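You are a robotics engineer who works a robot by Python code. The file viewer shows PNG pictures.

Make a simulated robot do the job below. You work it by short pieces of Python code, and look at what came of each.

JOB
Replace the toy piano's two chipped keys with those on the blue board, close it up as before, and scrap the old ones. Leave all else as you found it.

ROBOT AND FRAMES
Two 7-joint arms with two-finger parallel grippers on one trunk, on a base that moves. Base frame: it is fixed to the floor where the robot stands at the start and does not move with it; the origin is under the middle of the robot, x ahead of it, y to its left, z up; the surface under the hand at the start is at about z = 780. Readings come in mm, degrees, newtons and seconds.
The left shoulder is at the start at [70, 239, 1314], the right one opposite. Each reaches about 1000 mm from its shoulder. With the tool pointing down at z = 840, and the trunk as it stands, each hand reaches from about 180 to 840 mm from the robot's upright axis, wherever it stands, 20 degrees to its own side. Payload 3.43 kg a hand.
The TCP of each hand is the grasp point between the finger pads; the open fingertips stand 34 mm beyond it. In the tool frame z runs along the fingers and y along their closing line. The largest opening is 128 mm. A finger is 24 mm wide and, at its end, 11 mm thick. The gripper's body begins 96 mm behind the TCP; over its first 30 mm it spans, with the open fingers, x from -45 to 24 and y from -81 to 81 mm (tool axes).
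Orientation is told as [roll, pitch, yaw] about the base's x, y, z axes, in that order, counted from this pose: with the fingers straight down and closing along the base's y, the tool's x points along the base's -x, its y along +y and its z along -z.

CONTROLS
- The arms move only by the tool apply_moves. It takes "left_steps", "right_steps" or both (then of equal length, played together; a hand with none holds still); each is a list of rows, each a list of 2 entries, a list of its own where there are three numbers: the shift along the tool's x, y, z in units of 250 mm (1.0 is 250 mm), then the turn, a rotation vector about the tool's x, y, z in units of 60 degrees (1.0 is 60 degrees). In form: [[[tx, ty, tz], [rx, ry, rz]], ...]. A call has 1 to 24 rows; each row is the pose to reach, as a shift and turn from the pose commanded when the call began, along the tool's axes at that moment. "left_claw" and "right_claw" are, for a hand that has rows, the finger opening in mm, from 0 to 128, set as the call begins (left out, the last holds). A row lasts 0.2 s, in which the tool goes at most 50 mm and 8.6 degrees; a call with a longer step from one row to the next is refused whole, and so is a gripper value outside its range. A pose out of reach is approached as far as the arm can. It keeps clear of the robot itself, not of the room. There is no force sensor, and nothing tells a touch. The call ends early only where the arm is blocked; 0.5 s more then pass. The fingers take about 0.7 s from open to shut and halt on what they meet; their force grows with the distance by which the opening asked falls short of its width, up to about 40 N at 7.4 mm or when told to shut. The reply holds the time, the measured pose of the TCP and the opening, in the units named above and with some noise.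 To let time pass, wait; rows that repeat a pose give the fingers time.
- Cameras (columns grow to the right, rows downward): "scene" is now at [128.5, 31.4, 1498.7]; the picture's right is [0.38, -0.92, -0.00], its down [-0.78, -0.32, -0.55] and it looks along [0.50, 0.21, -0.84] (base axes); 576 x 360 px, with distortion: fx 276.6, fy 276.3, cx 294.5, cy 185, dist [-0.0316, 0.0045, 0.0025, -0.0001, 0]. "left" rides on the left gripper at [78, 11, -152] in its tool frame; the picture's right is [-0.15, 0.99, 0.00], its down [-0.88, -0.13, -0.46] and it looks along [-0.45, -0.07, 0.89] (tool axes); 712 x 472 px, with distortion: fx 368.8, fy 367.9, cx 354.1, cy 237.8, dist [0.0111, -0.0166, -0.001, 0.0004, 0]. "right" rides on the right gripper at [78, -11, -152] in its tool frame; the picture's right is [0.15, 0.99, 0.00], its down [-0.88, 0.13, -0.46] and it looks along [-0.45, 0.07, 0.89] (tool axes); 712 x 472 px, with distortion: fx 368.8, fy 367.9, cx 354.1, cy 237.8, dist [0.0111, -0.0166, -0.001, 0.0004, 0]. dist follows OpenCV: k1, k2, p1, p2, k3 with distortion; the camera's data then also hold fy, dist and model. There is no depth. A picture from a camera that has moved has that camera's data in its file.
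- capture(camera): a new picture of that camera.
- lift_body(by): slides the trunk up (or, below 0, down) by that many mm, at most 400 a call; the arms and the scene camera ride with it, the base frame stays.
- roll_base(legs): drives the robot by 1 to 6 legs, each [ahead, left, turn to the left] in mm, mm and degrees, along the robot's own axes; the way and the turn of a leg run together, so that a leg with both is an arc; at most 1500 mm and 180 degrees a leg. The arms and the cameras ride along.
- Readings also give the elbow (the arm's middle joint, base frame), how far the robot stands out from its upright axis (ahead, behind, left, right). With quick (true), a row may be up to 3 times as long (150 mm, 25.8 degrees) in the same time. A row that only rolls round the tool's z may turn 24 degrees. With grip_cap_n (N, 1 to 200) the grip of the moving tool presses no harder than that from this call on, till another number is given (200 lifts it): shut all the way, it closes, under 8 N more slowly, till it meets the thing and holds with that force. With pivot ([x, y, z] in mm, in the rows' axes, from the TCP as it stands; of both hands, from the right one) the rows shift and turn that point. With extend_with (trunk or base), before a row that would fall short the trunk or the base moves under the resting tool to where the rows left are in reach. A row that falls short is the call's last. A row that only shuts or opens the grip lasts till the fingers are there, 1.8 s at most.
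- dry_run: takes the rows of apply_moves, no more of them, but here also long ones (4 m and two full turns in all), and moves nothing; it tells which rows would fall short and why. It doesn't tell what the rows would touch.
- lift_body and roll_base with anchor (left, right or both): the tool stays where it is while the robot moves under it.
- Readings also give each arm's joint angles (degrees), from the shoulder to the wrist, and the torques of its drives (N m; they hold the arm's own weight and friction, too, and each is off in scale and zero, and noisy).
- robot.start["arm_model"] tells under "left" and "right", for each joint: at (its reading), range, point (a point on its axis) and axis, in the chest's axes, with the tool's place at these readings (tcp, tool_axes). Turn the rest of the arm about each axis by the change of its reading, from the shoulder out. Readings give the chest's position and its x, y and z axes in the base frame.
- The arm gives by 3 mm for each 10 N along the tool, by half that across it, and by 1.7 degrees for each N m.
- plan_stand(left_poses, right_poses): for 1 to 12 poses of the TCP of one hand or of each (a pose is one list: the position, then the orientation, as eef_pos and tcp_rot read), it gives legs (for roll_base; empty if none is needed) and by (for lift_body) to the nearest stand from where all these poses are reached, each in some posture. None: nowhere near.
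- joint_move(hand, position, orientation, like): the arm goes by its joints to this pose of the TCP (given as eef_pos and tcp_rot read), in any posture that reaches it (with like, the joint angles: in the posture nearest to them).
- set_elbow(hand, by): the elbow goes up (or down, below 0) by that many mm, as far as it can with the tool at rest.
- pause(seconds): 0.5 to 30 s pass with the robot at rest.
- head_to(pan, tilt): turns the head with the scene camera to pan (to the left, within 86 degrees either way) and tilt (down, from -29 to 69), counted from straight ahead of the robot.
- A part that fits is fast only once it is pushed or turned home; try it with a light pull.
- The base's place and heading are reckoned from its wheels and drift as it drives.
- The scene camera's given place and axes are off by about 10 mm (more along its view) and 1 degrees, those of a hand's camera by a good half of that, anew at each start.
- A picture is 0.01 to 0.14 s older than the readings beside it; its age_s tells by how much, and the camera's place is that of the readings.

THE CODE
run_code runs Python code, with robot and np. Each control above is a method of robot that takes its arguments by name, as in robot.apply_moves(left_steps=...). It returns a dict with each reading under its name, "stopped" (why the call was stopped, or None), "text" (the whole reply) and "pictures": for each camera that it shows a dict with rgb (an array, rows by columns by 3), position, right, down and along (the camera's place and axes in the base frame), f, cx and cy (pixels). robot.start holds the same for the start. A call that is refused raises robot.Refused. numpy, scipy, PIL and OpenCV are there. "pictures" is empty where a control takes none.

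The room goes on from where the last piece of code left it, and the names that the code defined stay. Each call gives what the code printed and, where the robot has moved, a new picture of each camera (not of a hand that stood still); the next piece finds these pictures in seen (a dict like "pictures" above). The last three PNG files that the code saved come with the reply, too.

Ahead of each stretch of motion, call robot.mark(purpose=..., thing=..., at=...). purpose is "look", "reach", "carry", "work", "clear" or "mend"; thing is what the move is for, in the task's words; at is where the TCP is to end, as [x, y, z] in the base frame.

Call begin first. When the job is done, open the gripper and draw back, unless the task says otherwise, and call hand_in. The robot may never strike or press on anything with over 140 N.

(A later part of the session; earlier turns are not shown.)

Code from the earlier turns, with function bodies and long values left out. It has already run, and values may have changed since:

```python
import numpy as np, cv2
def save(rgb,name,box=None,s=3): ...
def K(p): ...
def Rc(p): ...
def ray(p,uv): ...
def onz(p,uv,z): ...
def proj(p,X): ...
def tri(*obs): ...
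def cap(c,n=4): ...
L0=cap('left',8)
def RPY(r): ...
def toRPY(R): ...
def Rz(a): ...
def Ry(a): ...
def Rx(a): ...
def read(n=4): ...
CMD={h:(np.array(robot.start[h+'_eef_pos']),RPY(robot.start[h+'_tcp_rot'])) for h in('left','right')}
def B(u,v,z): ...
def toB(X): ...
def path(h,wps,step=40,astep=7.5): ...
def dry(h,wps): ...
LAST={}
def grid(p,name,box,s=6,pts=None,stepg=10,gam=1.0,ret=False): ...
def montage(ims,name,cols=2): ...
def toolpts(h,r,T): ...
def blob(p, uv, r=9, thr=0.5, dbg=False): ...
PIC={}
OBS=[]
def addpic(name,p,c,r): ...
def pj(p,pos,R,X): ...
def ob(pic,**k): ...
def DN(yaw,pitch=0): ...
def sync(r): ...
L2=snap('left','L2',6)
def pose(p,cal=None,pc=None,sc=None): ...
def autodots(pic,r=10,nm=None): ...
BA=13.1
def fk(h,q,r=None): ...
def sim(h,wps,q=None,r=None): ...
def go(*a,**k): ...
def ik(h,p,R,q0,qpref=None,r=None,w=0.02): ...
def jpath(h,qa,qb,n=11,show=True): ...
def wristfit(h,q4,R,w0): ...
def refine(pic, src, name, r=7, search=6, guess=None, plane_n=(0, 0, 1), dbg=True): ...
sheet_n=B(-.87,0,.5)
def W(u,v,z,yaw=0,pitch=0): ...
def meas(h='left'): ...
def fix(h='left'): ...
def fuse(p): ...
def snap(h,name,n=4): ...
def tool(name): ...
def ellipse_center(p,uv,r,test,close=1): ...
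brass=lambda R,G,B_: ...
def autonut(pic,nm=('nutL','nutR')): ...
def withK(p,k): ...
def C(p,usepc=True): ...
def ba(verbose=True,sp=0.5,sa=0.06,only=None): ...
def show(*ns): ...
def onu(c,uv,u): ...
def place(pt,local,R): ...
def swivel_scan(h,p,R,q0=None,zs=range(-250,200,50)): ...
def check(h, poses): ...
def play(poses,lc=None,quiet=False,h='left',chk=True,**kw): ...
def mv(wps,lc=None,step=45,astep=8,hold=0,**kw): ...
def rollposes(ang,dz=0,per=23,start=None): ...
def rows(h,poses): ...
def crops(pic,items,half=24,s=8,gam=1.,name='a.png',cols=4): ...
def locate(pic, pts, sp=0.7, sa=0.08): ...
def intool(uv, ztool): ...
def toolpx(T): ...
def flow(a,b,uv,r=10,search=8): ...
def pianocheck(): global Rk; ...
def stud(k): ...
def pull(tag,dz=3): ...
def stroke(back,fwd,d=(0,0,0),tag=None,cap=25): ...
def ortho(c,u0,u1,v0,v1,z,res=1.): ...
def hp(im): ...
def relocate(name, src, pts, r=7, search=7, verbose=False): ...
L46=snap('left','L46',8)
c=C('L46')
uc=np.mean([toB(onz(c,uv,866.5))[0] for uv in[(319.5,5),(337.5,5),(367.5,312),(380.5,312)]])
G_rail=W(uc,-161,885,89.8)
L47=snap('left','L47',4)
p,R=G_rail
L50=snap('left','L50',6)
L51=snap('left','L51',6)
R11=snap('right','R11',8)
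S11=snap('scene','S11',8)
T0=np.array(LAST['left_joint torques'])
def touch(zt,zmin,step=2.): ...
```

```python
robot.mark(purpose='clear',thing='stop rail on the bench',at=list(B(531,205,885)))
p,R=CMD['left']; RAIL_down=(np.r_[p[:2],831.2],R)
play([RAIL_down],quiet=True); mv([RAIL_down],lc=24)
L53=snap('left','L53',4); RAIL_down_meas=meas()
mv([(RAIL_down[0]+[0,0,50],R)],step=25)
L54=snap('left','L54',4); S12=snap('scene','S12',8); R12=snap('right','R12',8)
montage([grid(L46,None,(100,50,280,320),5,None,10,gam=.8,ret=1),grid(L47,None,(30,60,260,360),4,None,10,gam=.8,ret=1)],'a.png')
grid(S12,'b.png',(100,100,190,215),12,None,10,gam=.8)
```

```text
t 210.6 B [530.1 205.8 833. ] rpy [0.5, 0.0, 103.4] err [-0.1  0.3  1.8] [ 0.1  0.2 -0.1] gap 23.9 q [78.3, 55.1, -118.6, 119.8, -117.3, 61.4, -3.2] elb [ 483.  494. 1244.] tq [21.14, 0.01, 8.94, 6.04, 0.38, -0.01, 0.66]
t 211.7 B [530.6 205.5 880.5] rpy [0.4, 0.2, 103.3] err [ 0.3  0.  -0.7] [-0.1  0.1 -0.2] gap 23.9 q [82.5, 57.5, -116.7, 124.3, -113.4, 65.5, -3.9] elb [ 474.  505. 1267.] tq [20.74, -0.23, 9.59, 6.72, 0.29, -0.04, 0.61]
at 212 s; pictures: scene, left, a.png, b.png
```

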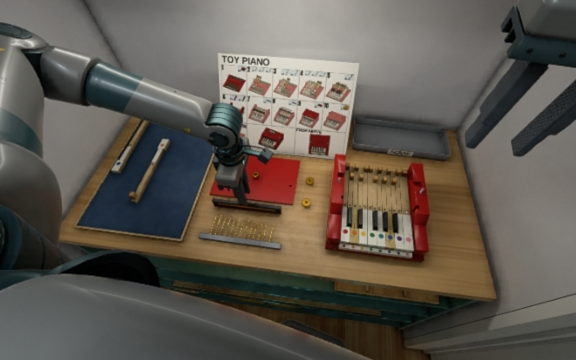

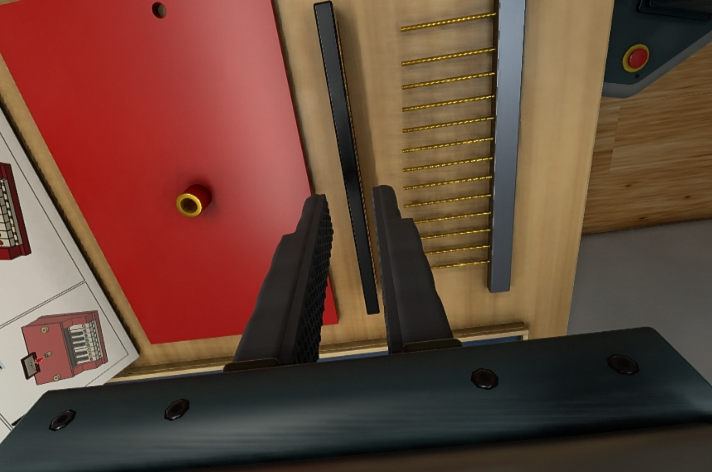

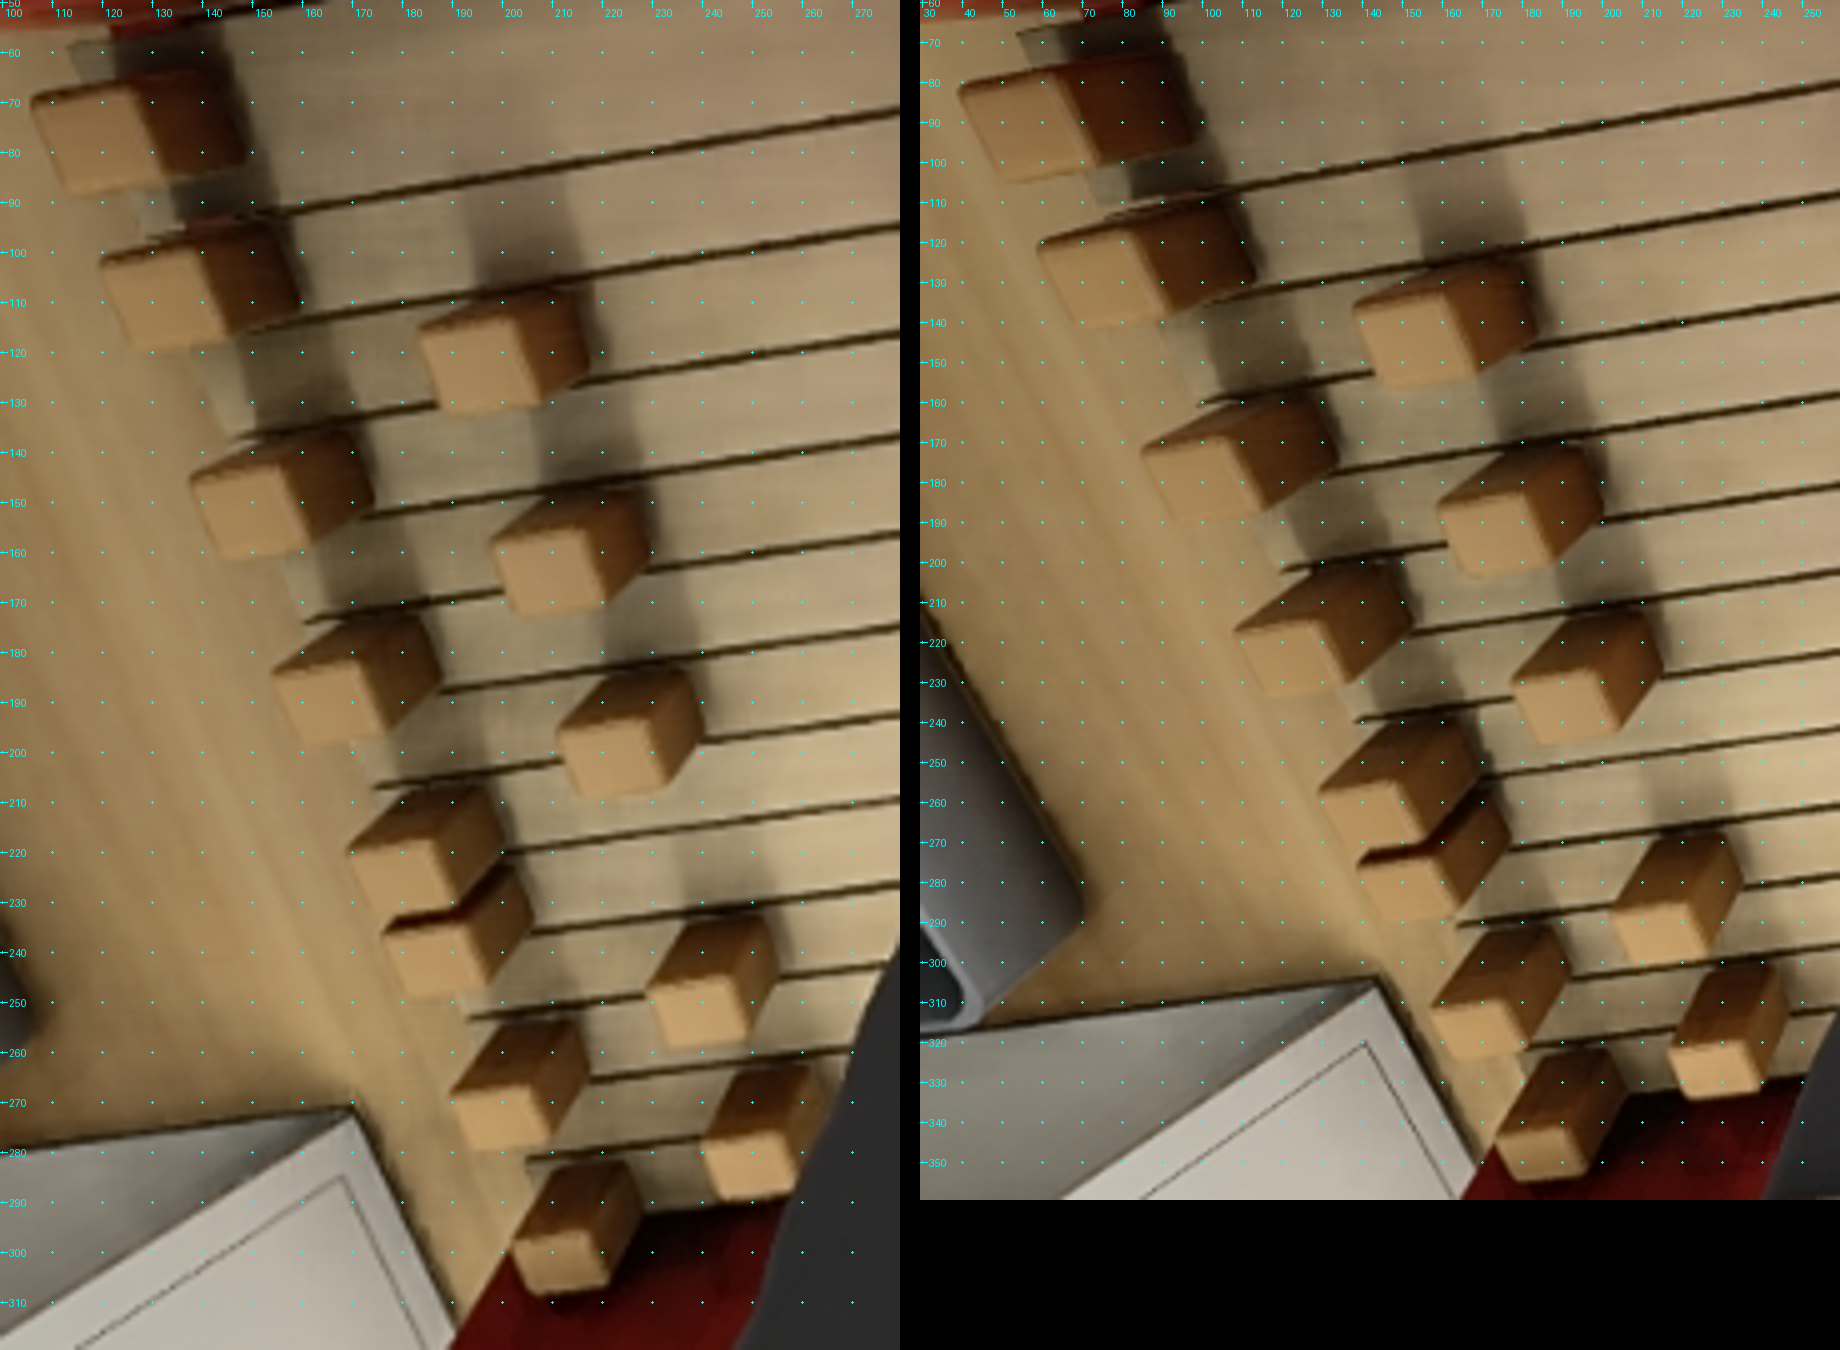

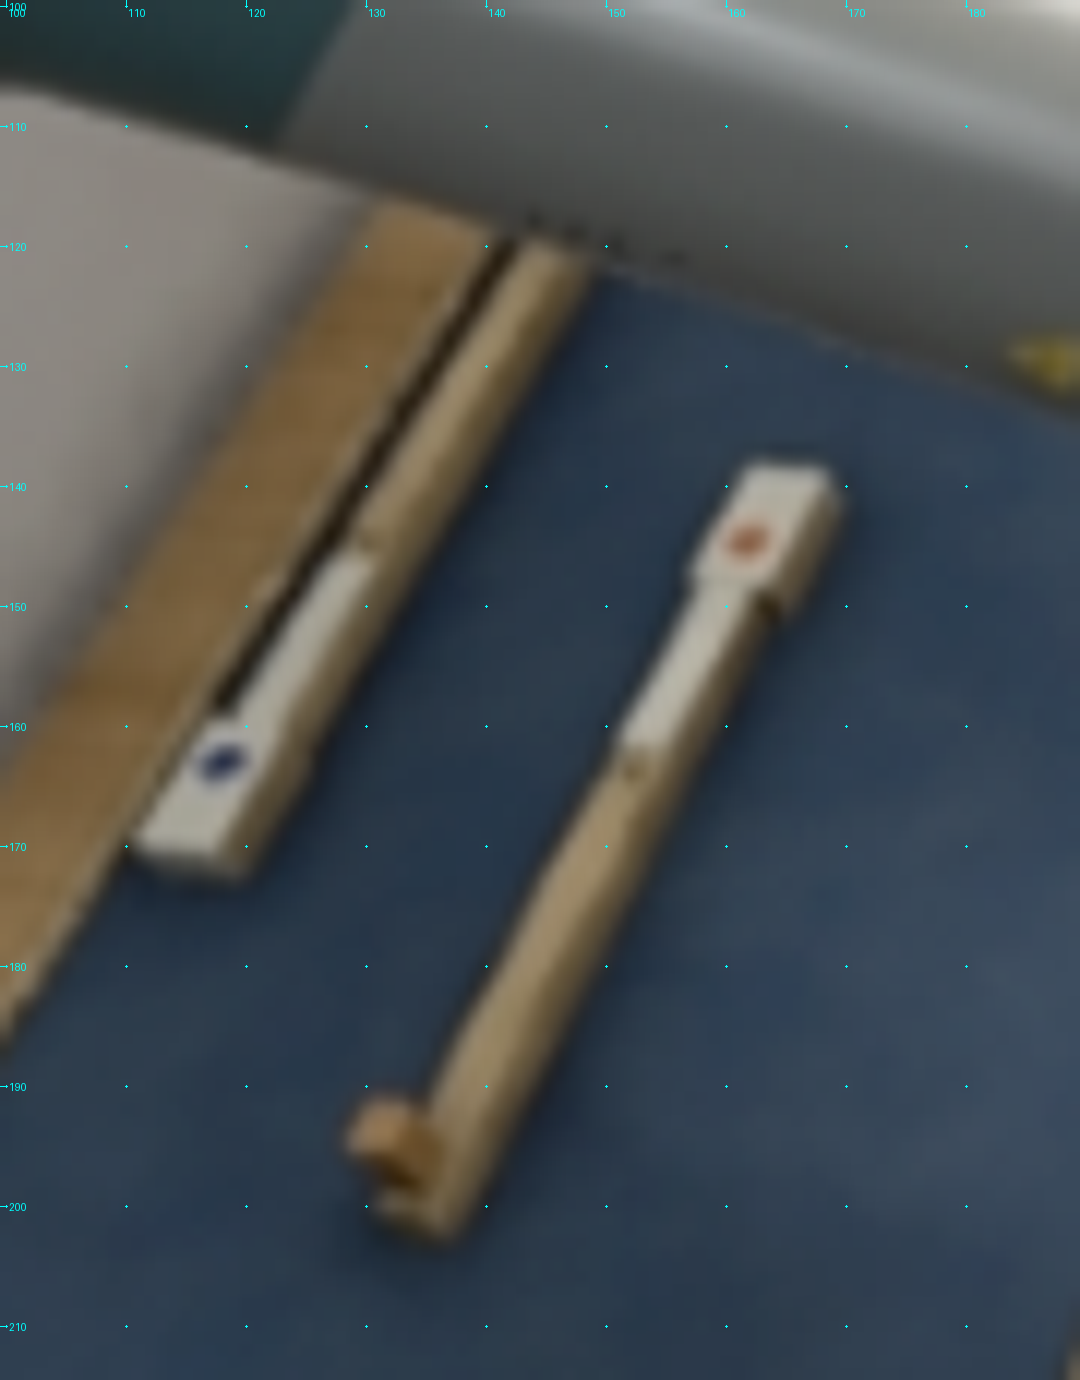

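```python
ob('L46',hB_BR=(137.4,146),hB_FR=(155,143.3),hB_FL=(162,160),hO_BR=(189.5,268),hO_FR=(204.5,266.3),hO_FL=(209.5,278.5),hO_BL=(194.5,279.7),kB_FL=(174.5,150.3),kO_FL=(217.7,265))
ob('L47',hB_BR=(84.3,173),hB_FR=(104.5,170.5),hB_FL=(113.5,187.7),hO_BR=(157,311),hO_FR=(175,310),hO_FL=(181.5,323),hO_BL=(163.5,324.3),kB_FL=(135,174),kO_FL=(192.5,302.5))
for n in('hB_BR','hB_FR','hB_FL','hO_BR','hO_FR','hO_FL','hO_BL','kB_FL','kO_FL'):
    X,e=tri(*[(C(o[0]),o[2]) for o in OBS if o[1]==n]); print(n,toB(X).round(1),e)
c=C(S12)
for n,uv,z in[('bdot',(117.8,163),799),('bhole',(130,144.5),799),('odot',(161.8,144.5),799),('ohole',(152.3,163.5),799),('oham',(131.5,193.8),823)]: print(n,toB(onz(c,uv,z)).round(1))
print('odot',toB(tri((c,(161.8,144.5)),(C(L0),blob(L0,(693,95),7)))[0]))
print('bham',toB(onz(C('S3'),(145.7,116.5),823)), toB(onz(C(L2),(707,51),823)))
print('corner',[toB(onz(C(L2),(697,90.5),z)).round() for z in(779,770)],toB(onz(c,(60,241),779)).round(),toB(onz(C('S3'),(139,101),779)).round())
print('board',[toB(onz(C('S3'),uv,790)).round() for uv in((75,227),(182,240),(147,108))])
grid(PIC['S3'],'a.png',(50,90,230,250),9,None,10,gam=.7)
```

```text
hB_BR [ 689.1 -203.9  851.1] [0.4, 0.4]
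hB_FR [ 674.9 -204.4  855.1] [0.3, 0.3]
hB_FL [ 676.3 -193.7  852.7] [0.9, 0.9]
hO_BR [ 690.9 -109.1  848.5] [0.4, 0.4]
hO_FR [ 677.6 -109.9  850.7] [0.0, 0.0]
hO_FL [678.1 -98.3 849.9] [0.2, 0.2]
hO_BL [689.6 -99.5 850.5] [0.3, 0.3]
kB_FL [ 681.7 -192.7  823.1] [0.5, 0.5]
kO_FL [682.2 -94.9 823.6] [0.6, 0.6]
bdot [628.8 666.4 799. ]
bhole [710.6 663.9 799. ]
odot [724.4 552.  799. ]
ohole [641.5 549.6 799. ]
oham [510.  545.1 823. ]
odot [717.7965114  545.40409627 807.2       ]
bham [824.54708423 647.57050667 823.        ] [819.6203043  640.99243471 823.        ]
corner [array([951., 748., 779.]), array([964., 762., 770.])] [355. 715. 779.] [950. 757. 779.]
board [array([397., 685., 790.]), array([404., 360., 790.]), array([903., 695., 790.])]
at 212 s; pictures: a.png
```

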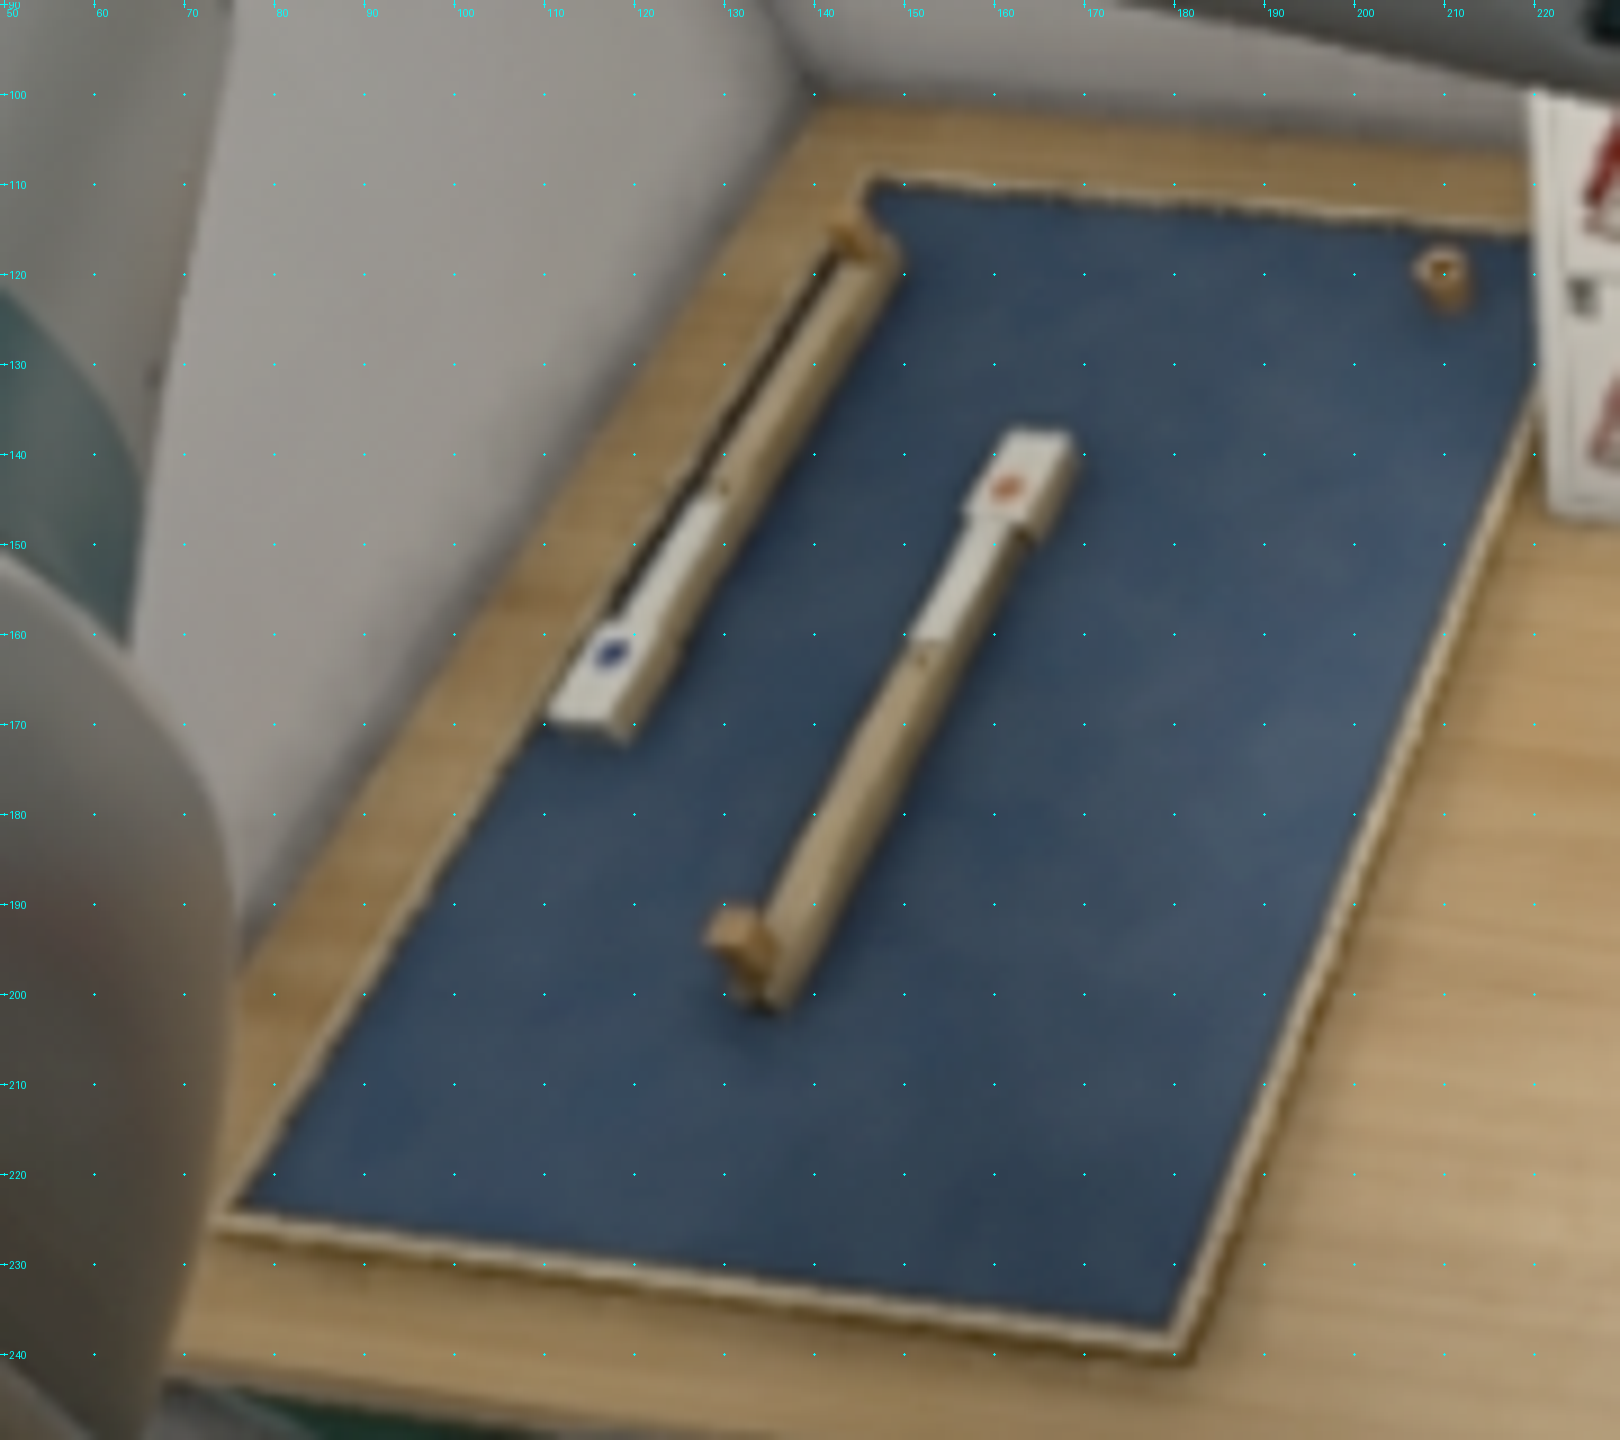

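```python
robot.mark(purpose='reach',thing='chipped orange key, by its hammer',at=list(B(684.2,-104.2,864)))
fix(); mv([W(545,100,925,90),W(590,-60,925,90),W(610,-104,915,90)],lc=22)
L55=snap('left','L55',8); relocate('L55','L46',['pur','teal','grn','yel','red'])
grid(L55,'a.png',(170,0,650,340),4,None,20,gam=.8)
```

```text
t 214.8 B [ 608.  -103.1  916. ] rpy [-0.1, -0.1, 103.0] err [-2.   0.9  1. ] [ 0.1 -0.1 -0.1] gap 21.7 q [84.0, 16.3, -106.1, 93.1, -97.4, 72.7, 1.6] elb [ 577.  218. 1258.] tq [29.3, -2.62, 11.16, 4.7, 0.17, -0.05, 0.62]
L55 pc [ 0.02 -0.   -0.    0.15 -0.43  0.39] res [ 0.  -0.2  0.  -0.1 -0.   0.1 -0.   0.2]
['teal', 'grn', 'yel', 'red'] tool [ 608.  -103.   916.1] [-9.000e-02 -5.000e-02  8.989e+01]
at 215 s; pictures: scene, left, a.png
```

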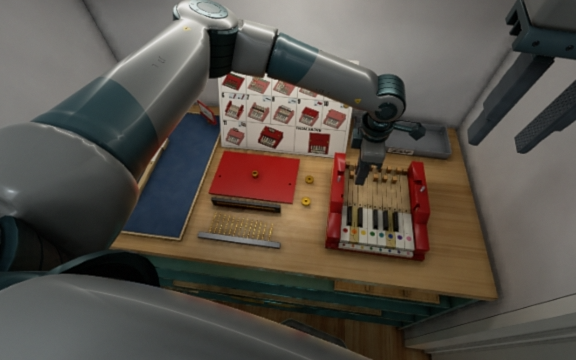

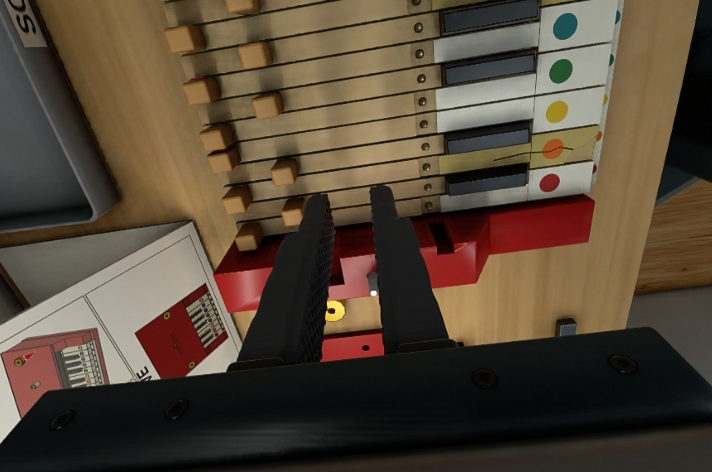

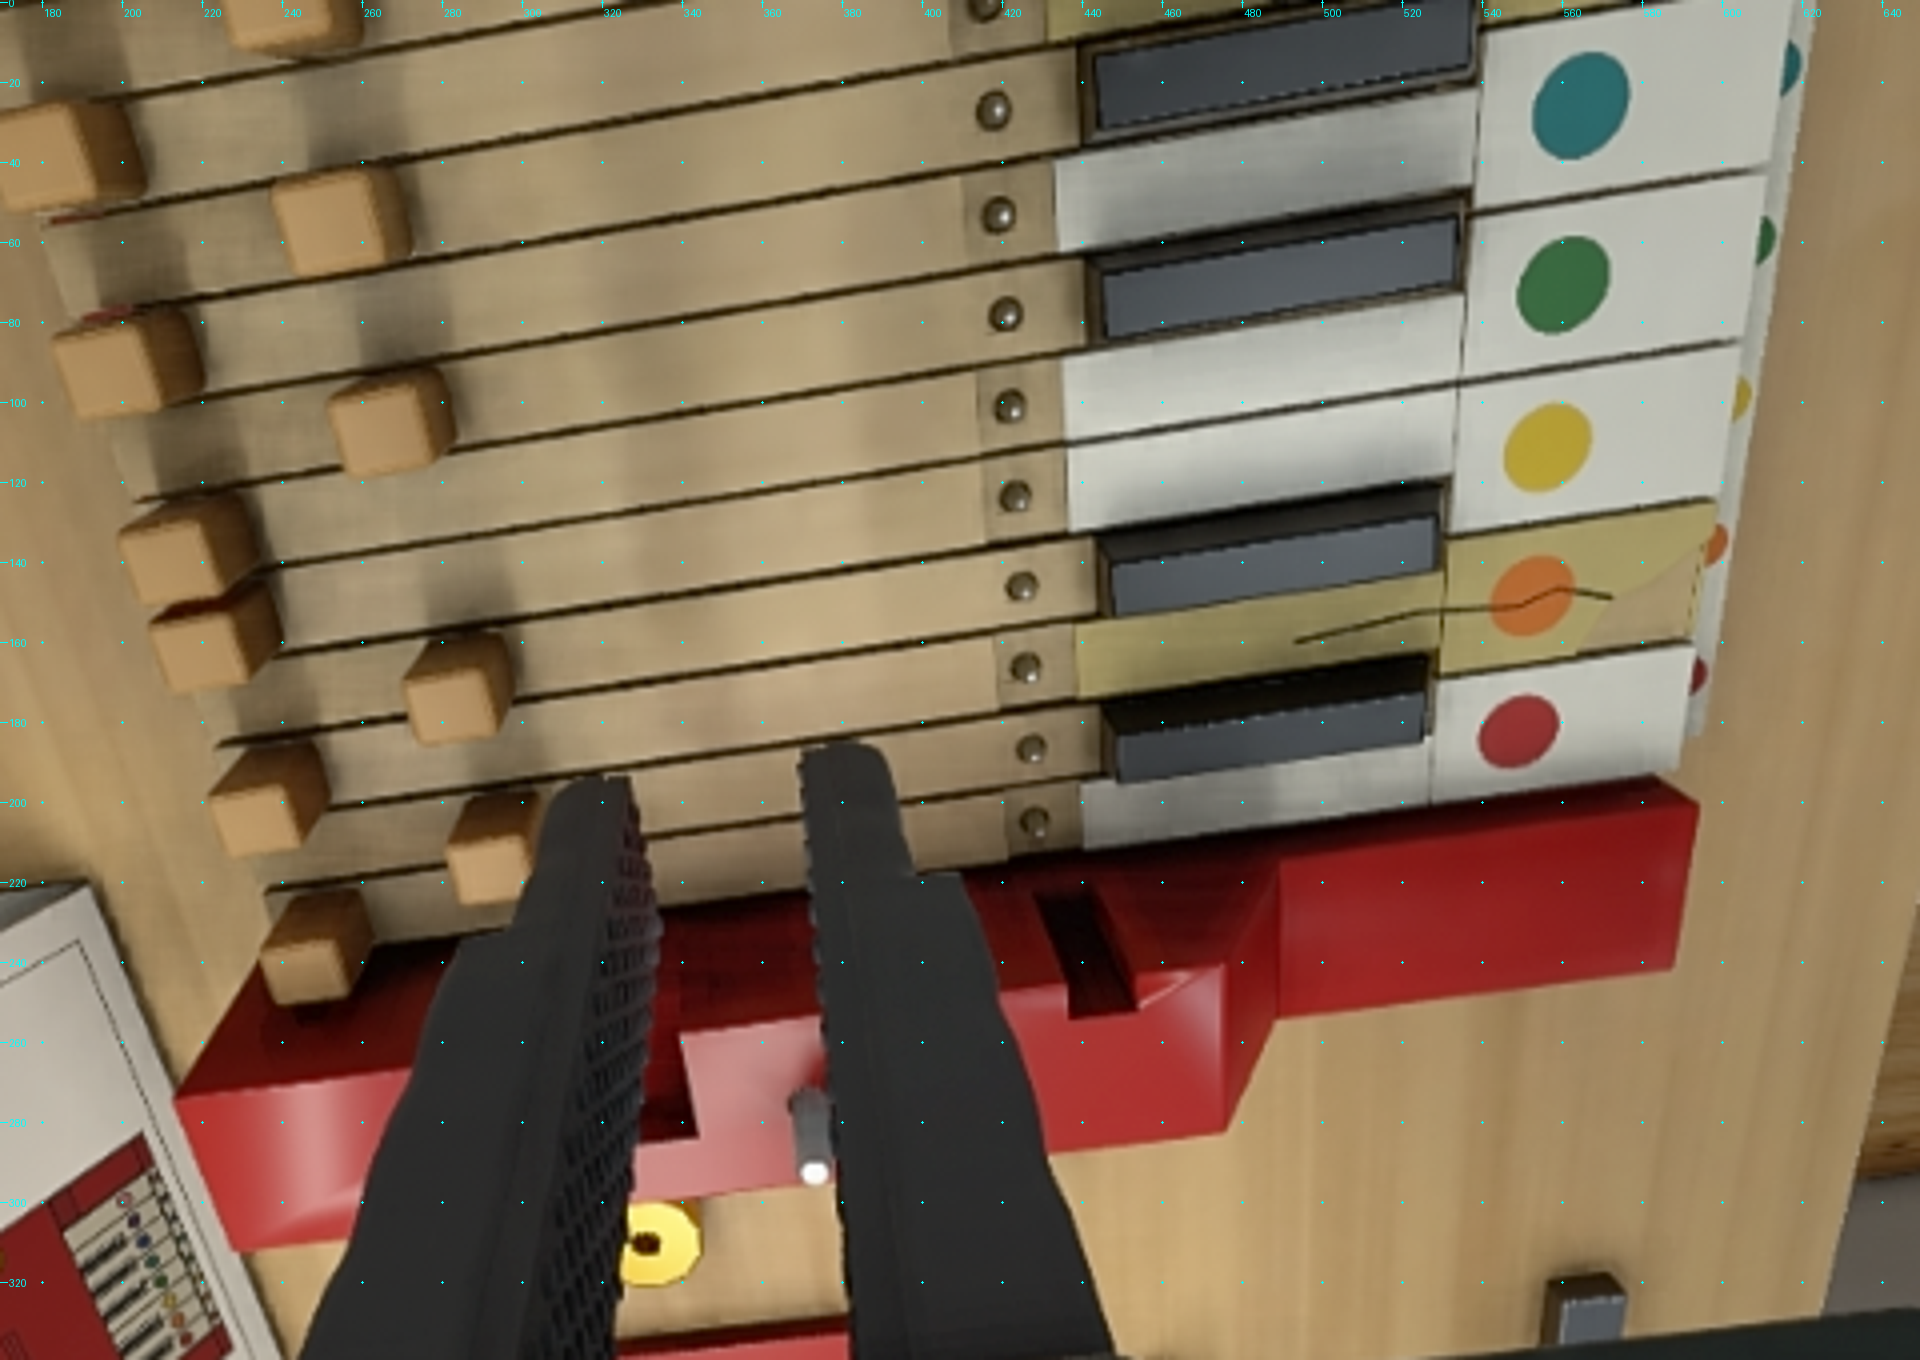

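```python
CMD['left']=tool('L55'); mv([W(684.2,-104.2,896,90)],step=28)
L56=snap('left','L56',8)
montage([grid(L56,None,(300,0,660,300),5,None,10,gam=.8,ret=1)],'a.png',1)
montage([grid(L55,None,(405,0,445,110),12,None,5,gam=.8,ret=1),grid(L55,None,(405,110,445,220),12,None,5,gam=.8,ret=1),grid(L56,None,(545,0,600,110),12,None,5,gam=.8,ret=1),],'b.png',3)
```

```text
t 216.0 B [ 684.4 -103.1  897.5] rpy [0.0, -0.1, 102.9] err [0.2 1.1 1.5] [ 0.1  0.  -0.2] gap 21.7 q [81.7, 13.7, -105.6, 76.0, -94.1, 71.1, -13.1] elb [ 576.  201. 1245.] tq [30.59, -2.99, 10.26, 3.71, 0.15, -0.02, 0.57]
at 216 s; pictures: scene, left, a.png, b.png
```

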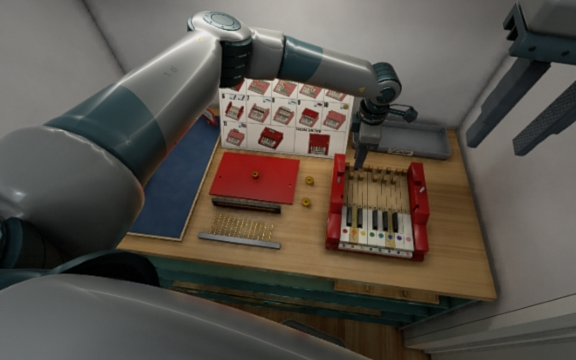

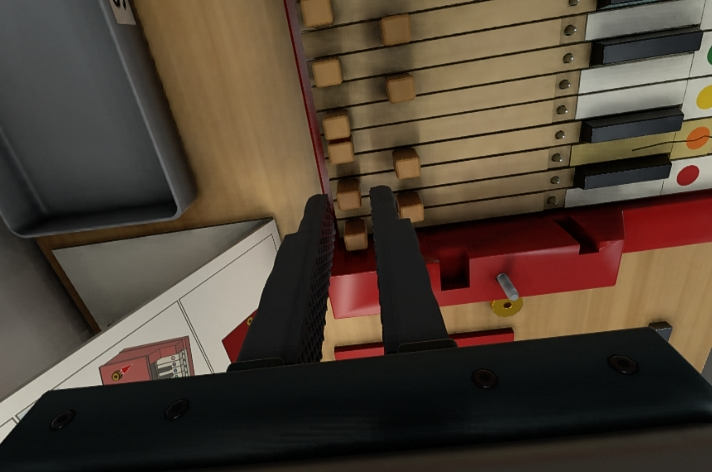

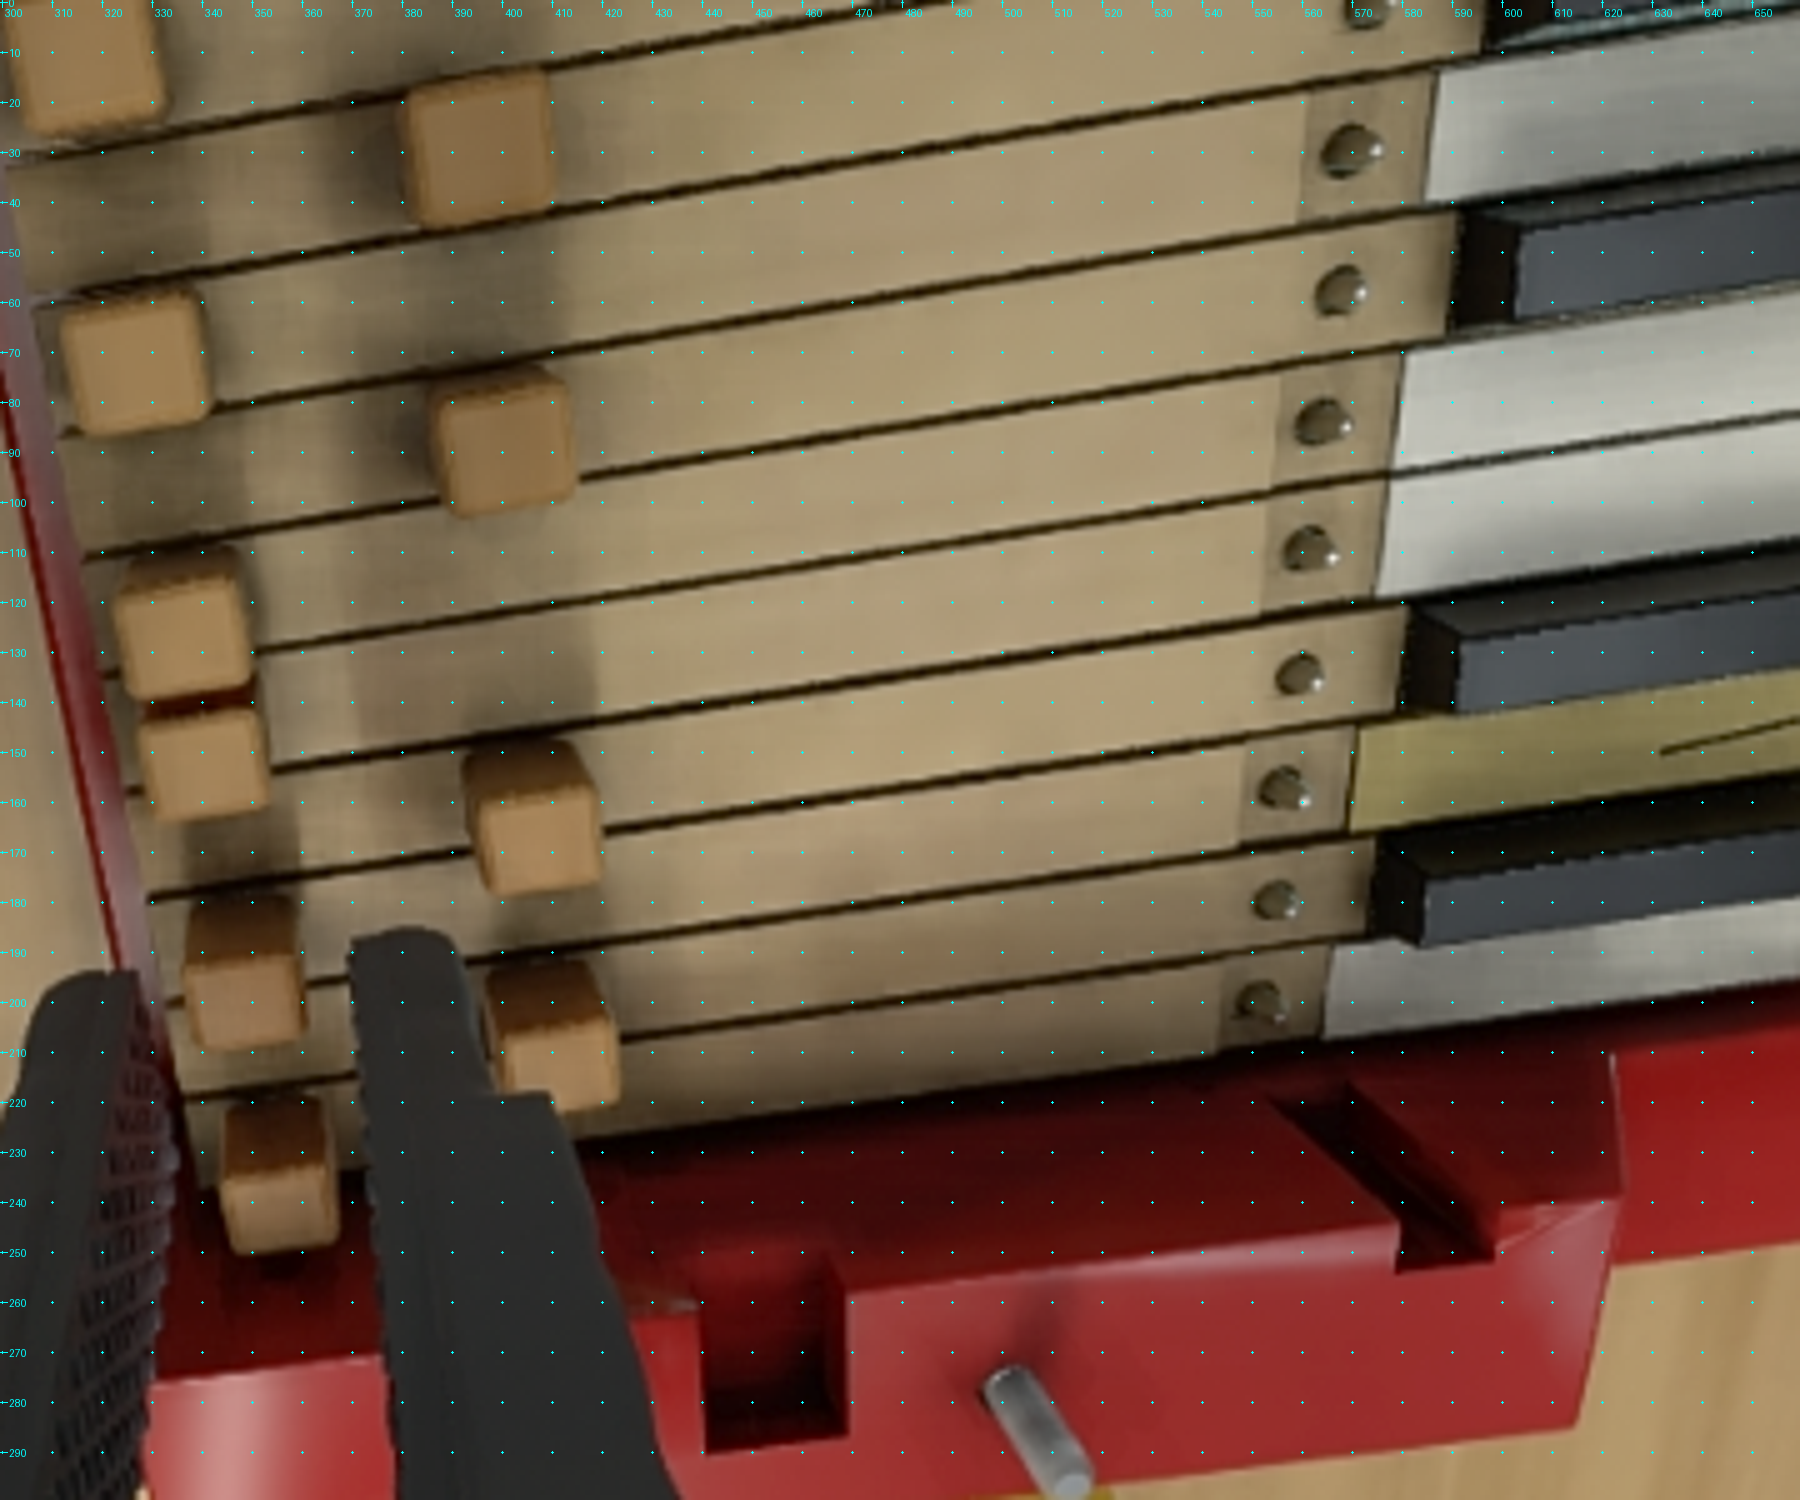

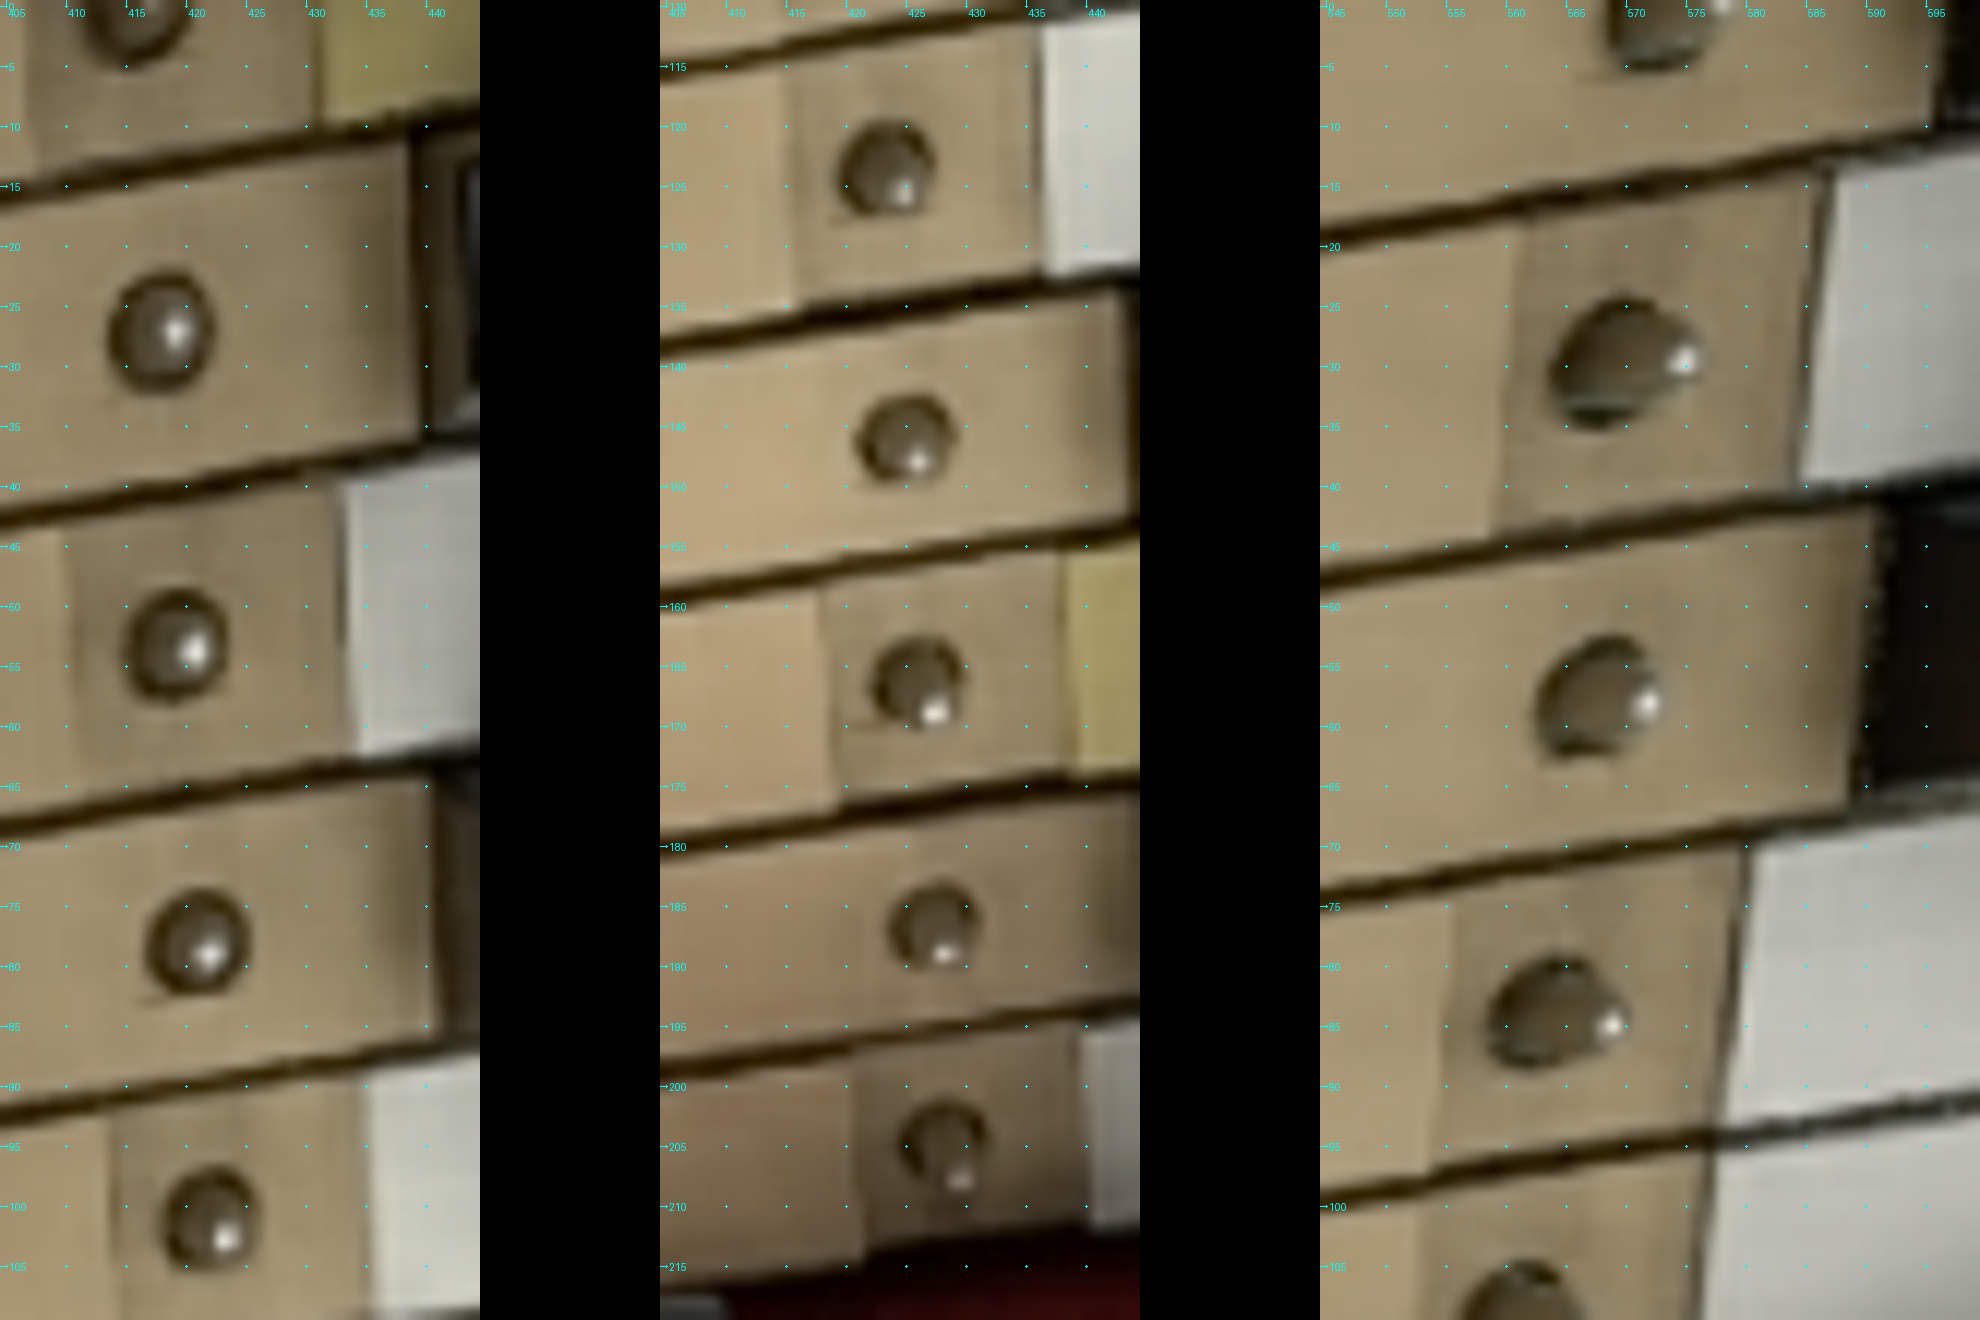

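```python
OBS[:]=[o for o in OBS if not o[1].startswith(('hB_','hO_','kB_','kO_','hPink','tnut'))]
OBS[:]=[o for o in OBS if not(o[0] in('L37','L38') and o[1].startswith(('rod','ckRBi')))]
ob('L55',p1=(429.5,208),p2=(428,189),p3=(427.3,169),p4=(426,148),p5=(424.8,125.7),p6=(423.2,102.7),p7=(422,79),p8=(420.7,53.8),p9=(419.2,27),
 h3=(231.3,205.3),h1=(245,242.3),h5=(217,163),h6=(210.3,141),h8=(194.3,93.2),h2=(291,216.5),h4=(280.3,176.5),h7=(263,108),h9=(250,58),
 nLFi=(339.7,257.3),nLFo=(343.7,283.5),sLBo=(436.7,254),sLFo=(453.7,252.3),ckLBi=(213.3,274),ckLFo=(475.7,282),ckLFi=(475.5,240.7),studL=(373,292.3))
ob('L56',p1=(555.7,202.5),p2=(557.5,181.7),p3=(560.5,160),p4=(563,137),p5=(566,111),p6=(568.8,85),p7=(571.8,58),p8=(574.8,29.6),
 h3=(349,201),h1=(355.5,242),h5=(340.3,152.7),h6=(336,128),h8=(326.3,73),h4=(407.3,170),h7=(400,90.5),h9=(395.5,30),
 nLFi=(468.8,258.3),nLFo=(469,286.5),sLBo=(578.7,254.3),sLFo=(598.5,252),ckLBi=(329.5,276.7),ckLFo=(614.5,284.7),ckLFi=(623.5,238.7),studL=(514,296.5),nLBo=(440.5,290.3),nLBi=(439.3,262.3))
ob('L56',red=blob(L56,blob(L56,(688,175),15),15))
ob('L46',h3=(199.5,273.3),h1=(211.3,301.7),h5=(186.3,242),h6=(179.7,225),h8=(164.7,190.7),h10=(149.5,152.7),h12=(131.7,110),h13=(118.5,77),h2=(249.3,282.7),h4=(239.5,251.5),h7=(221.7,201.3),h9=(208.7,164.5),h11=(195.3,123.3),ckLBi=(183,330.3),ckRBi=(56.5,58))
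OBS[:]=[o for o in OBS if not(o[0]=='L46' and o[1]=='ckRBi')]
ob('L55',h10=(181.5,39.3)); ob('L56',h10=(317,11.8))
for k in('L56','L55'): refine(k,'L36','s1',r=6,plane_n=sheet_n)
sd=ba(only=['L46','L55','L56'])
show(*['p%d'%i for i in range(1,9)],*['h%d'%i for i in range(1,11)],'nLFi','nLFo','sLBo','sLFo','ckLBi','ckLFo','ckLFi','studL','red','pink')
t,R=tool('L56'); print(toB(t),toRPY(R)-[0,0,BA])
```

```text
L56 s1 [0.5 0.5] 0.91; L55 s1 [0.5 0. ] 0.89; left [ 0.66  0.3  -0.1   3.05 -2.74  0.13] +- [0.08 0.05 0.03 0.27 0.31 0.6 ] [-0.32  0.09 -0.86 -0.17] +- [0.19 0.51 0.62 0.12]
right [-0.74  0.19  0.14  3.78  2.29  9.06] +- [0.14 0.12 0.06 0.26 0.31 0.7 ] [-0.48 -0.33  0.15 -0.44] +- [0.22 0.8  0.96 0.23]
scene [-0.4  -0.4  -1.4   3.04 -0.19 -3.97] +- [0.31 0.24 0.11 2.96 3.63 4.76] [-0.08  0.28 -0.51 -0.32] +- [0.55 1.57 1.39 0.44]
tip [11.74 33.35] chi2 339.6 595 {0: [1.45, -0.07, -0.02], 1: [1.06, 0.75, -0.09], 2: [0.0, 0.0, 0.0]}
L46 rms 0.41 pc [-0.    0.06 -0.    0.28 -0.36  0.31] [('railLF', [1.0, -0.5]), ('h10', [1.6, -0.2])]
L55 rms 0.45 pc [ 0.02  0.02 -0.02 -0.31 -0.23  0.16] [('h9', [0.0, -1.7]), ('h10', [-2.5, 0.6])]
L56 rms 0.23 pc [ 0.01 -0.05  0.02 -0.02 -0.34 -0.13] [('h4', [-0.3, -1.2])]
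p1 [558.  -74.3 830.9] [0.5 0.5 1.1]
p2 [558.2 -88.3 830.6] [0.5 0.4 1.1]
p3 [ 557.8 -102.2  830.6] [0.4 0.3 1. ]
p4 [ 557.8 -116.1  830.5] [0.4 0.3 1. ]
p5 [ 557.7 -130.5  830.6] [0.4 0.3 1. ]
p6 [ 557.8 -144.3  830.9] [0.4 0.2 1. ]
p7 [ 557.6 -157.7  830.7] [0.4 0.2 1. ]
p8 [ 557.4 -171.1  830.4] [0.4 0.2 1. ]
h1 [685.9 -75.1 848.2] [0.3 0.5 0.9]
h2 [649.5 -90.3 850.4] [0.4 0.9 1.7]
h3 [ 685.5 -103.3  849.6] [0.3 0.4 0.9]
h4 [ 650.4 -116.3  847. ] [0.2 0.4 0.8]
h5 [ 685.6 -131.6  849.7] [0.3 0.3 0.9]
h6 [ 685.7 -144.8  848.5] [0.3 0.3 0.9]
h7 [ 650.4 -157.8  847.2] [0.2 0.2 0.8]
h8 [ 685.6 -171.6  849.1] [0.3 0.3 0.8]
h9 [ 650.  -184.6  848.2] [0.3 0.2 0.8]
h10 [ 685.  -197.9  847.6] [0.3 0.2 0.9]
nLFi [621.7 -64.  865.5] [0.3 0.6 0.9]
nLFo [622.2 -45.1 867.3] [0.3 0.6 1. ]
sLBo [560.7 -58.3 867.2] [0.5 0.5 0.9]
sLFo [550.3 -58.5 867.9] [0.5 0.5 0.9]
ckLBi [702.2 -67.8 871.9] [0.3 0.6 0.8]
ckLFo [536.5 -32.7 866.6] [0.3 0.4 0.6]
ckLFi [536.5 -63.8 866. ] [0.3 0.3 0.6]
studL [603.1 -48.8 885.8] [0.2 0.4 0.6]
red [476.1 -78.7 826.9] [0.2 0.2 0.5]
pink [ 475.5 -243.5  827.1] [0.2 0.3 0.6]
[ 683.88878868 -103.01567116  896.50072664] [ 4.49291510e-02 -1.19811553e-01  8.98240393e+01]
at 216 s; pictures: none, as the robot has not moved
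```

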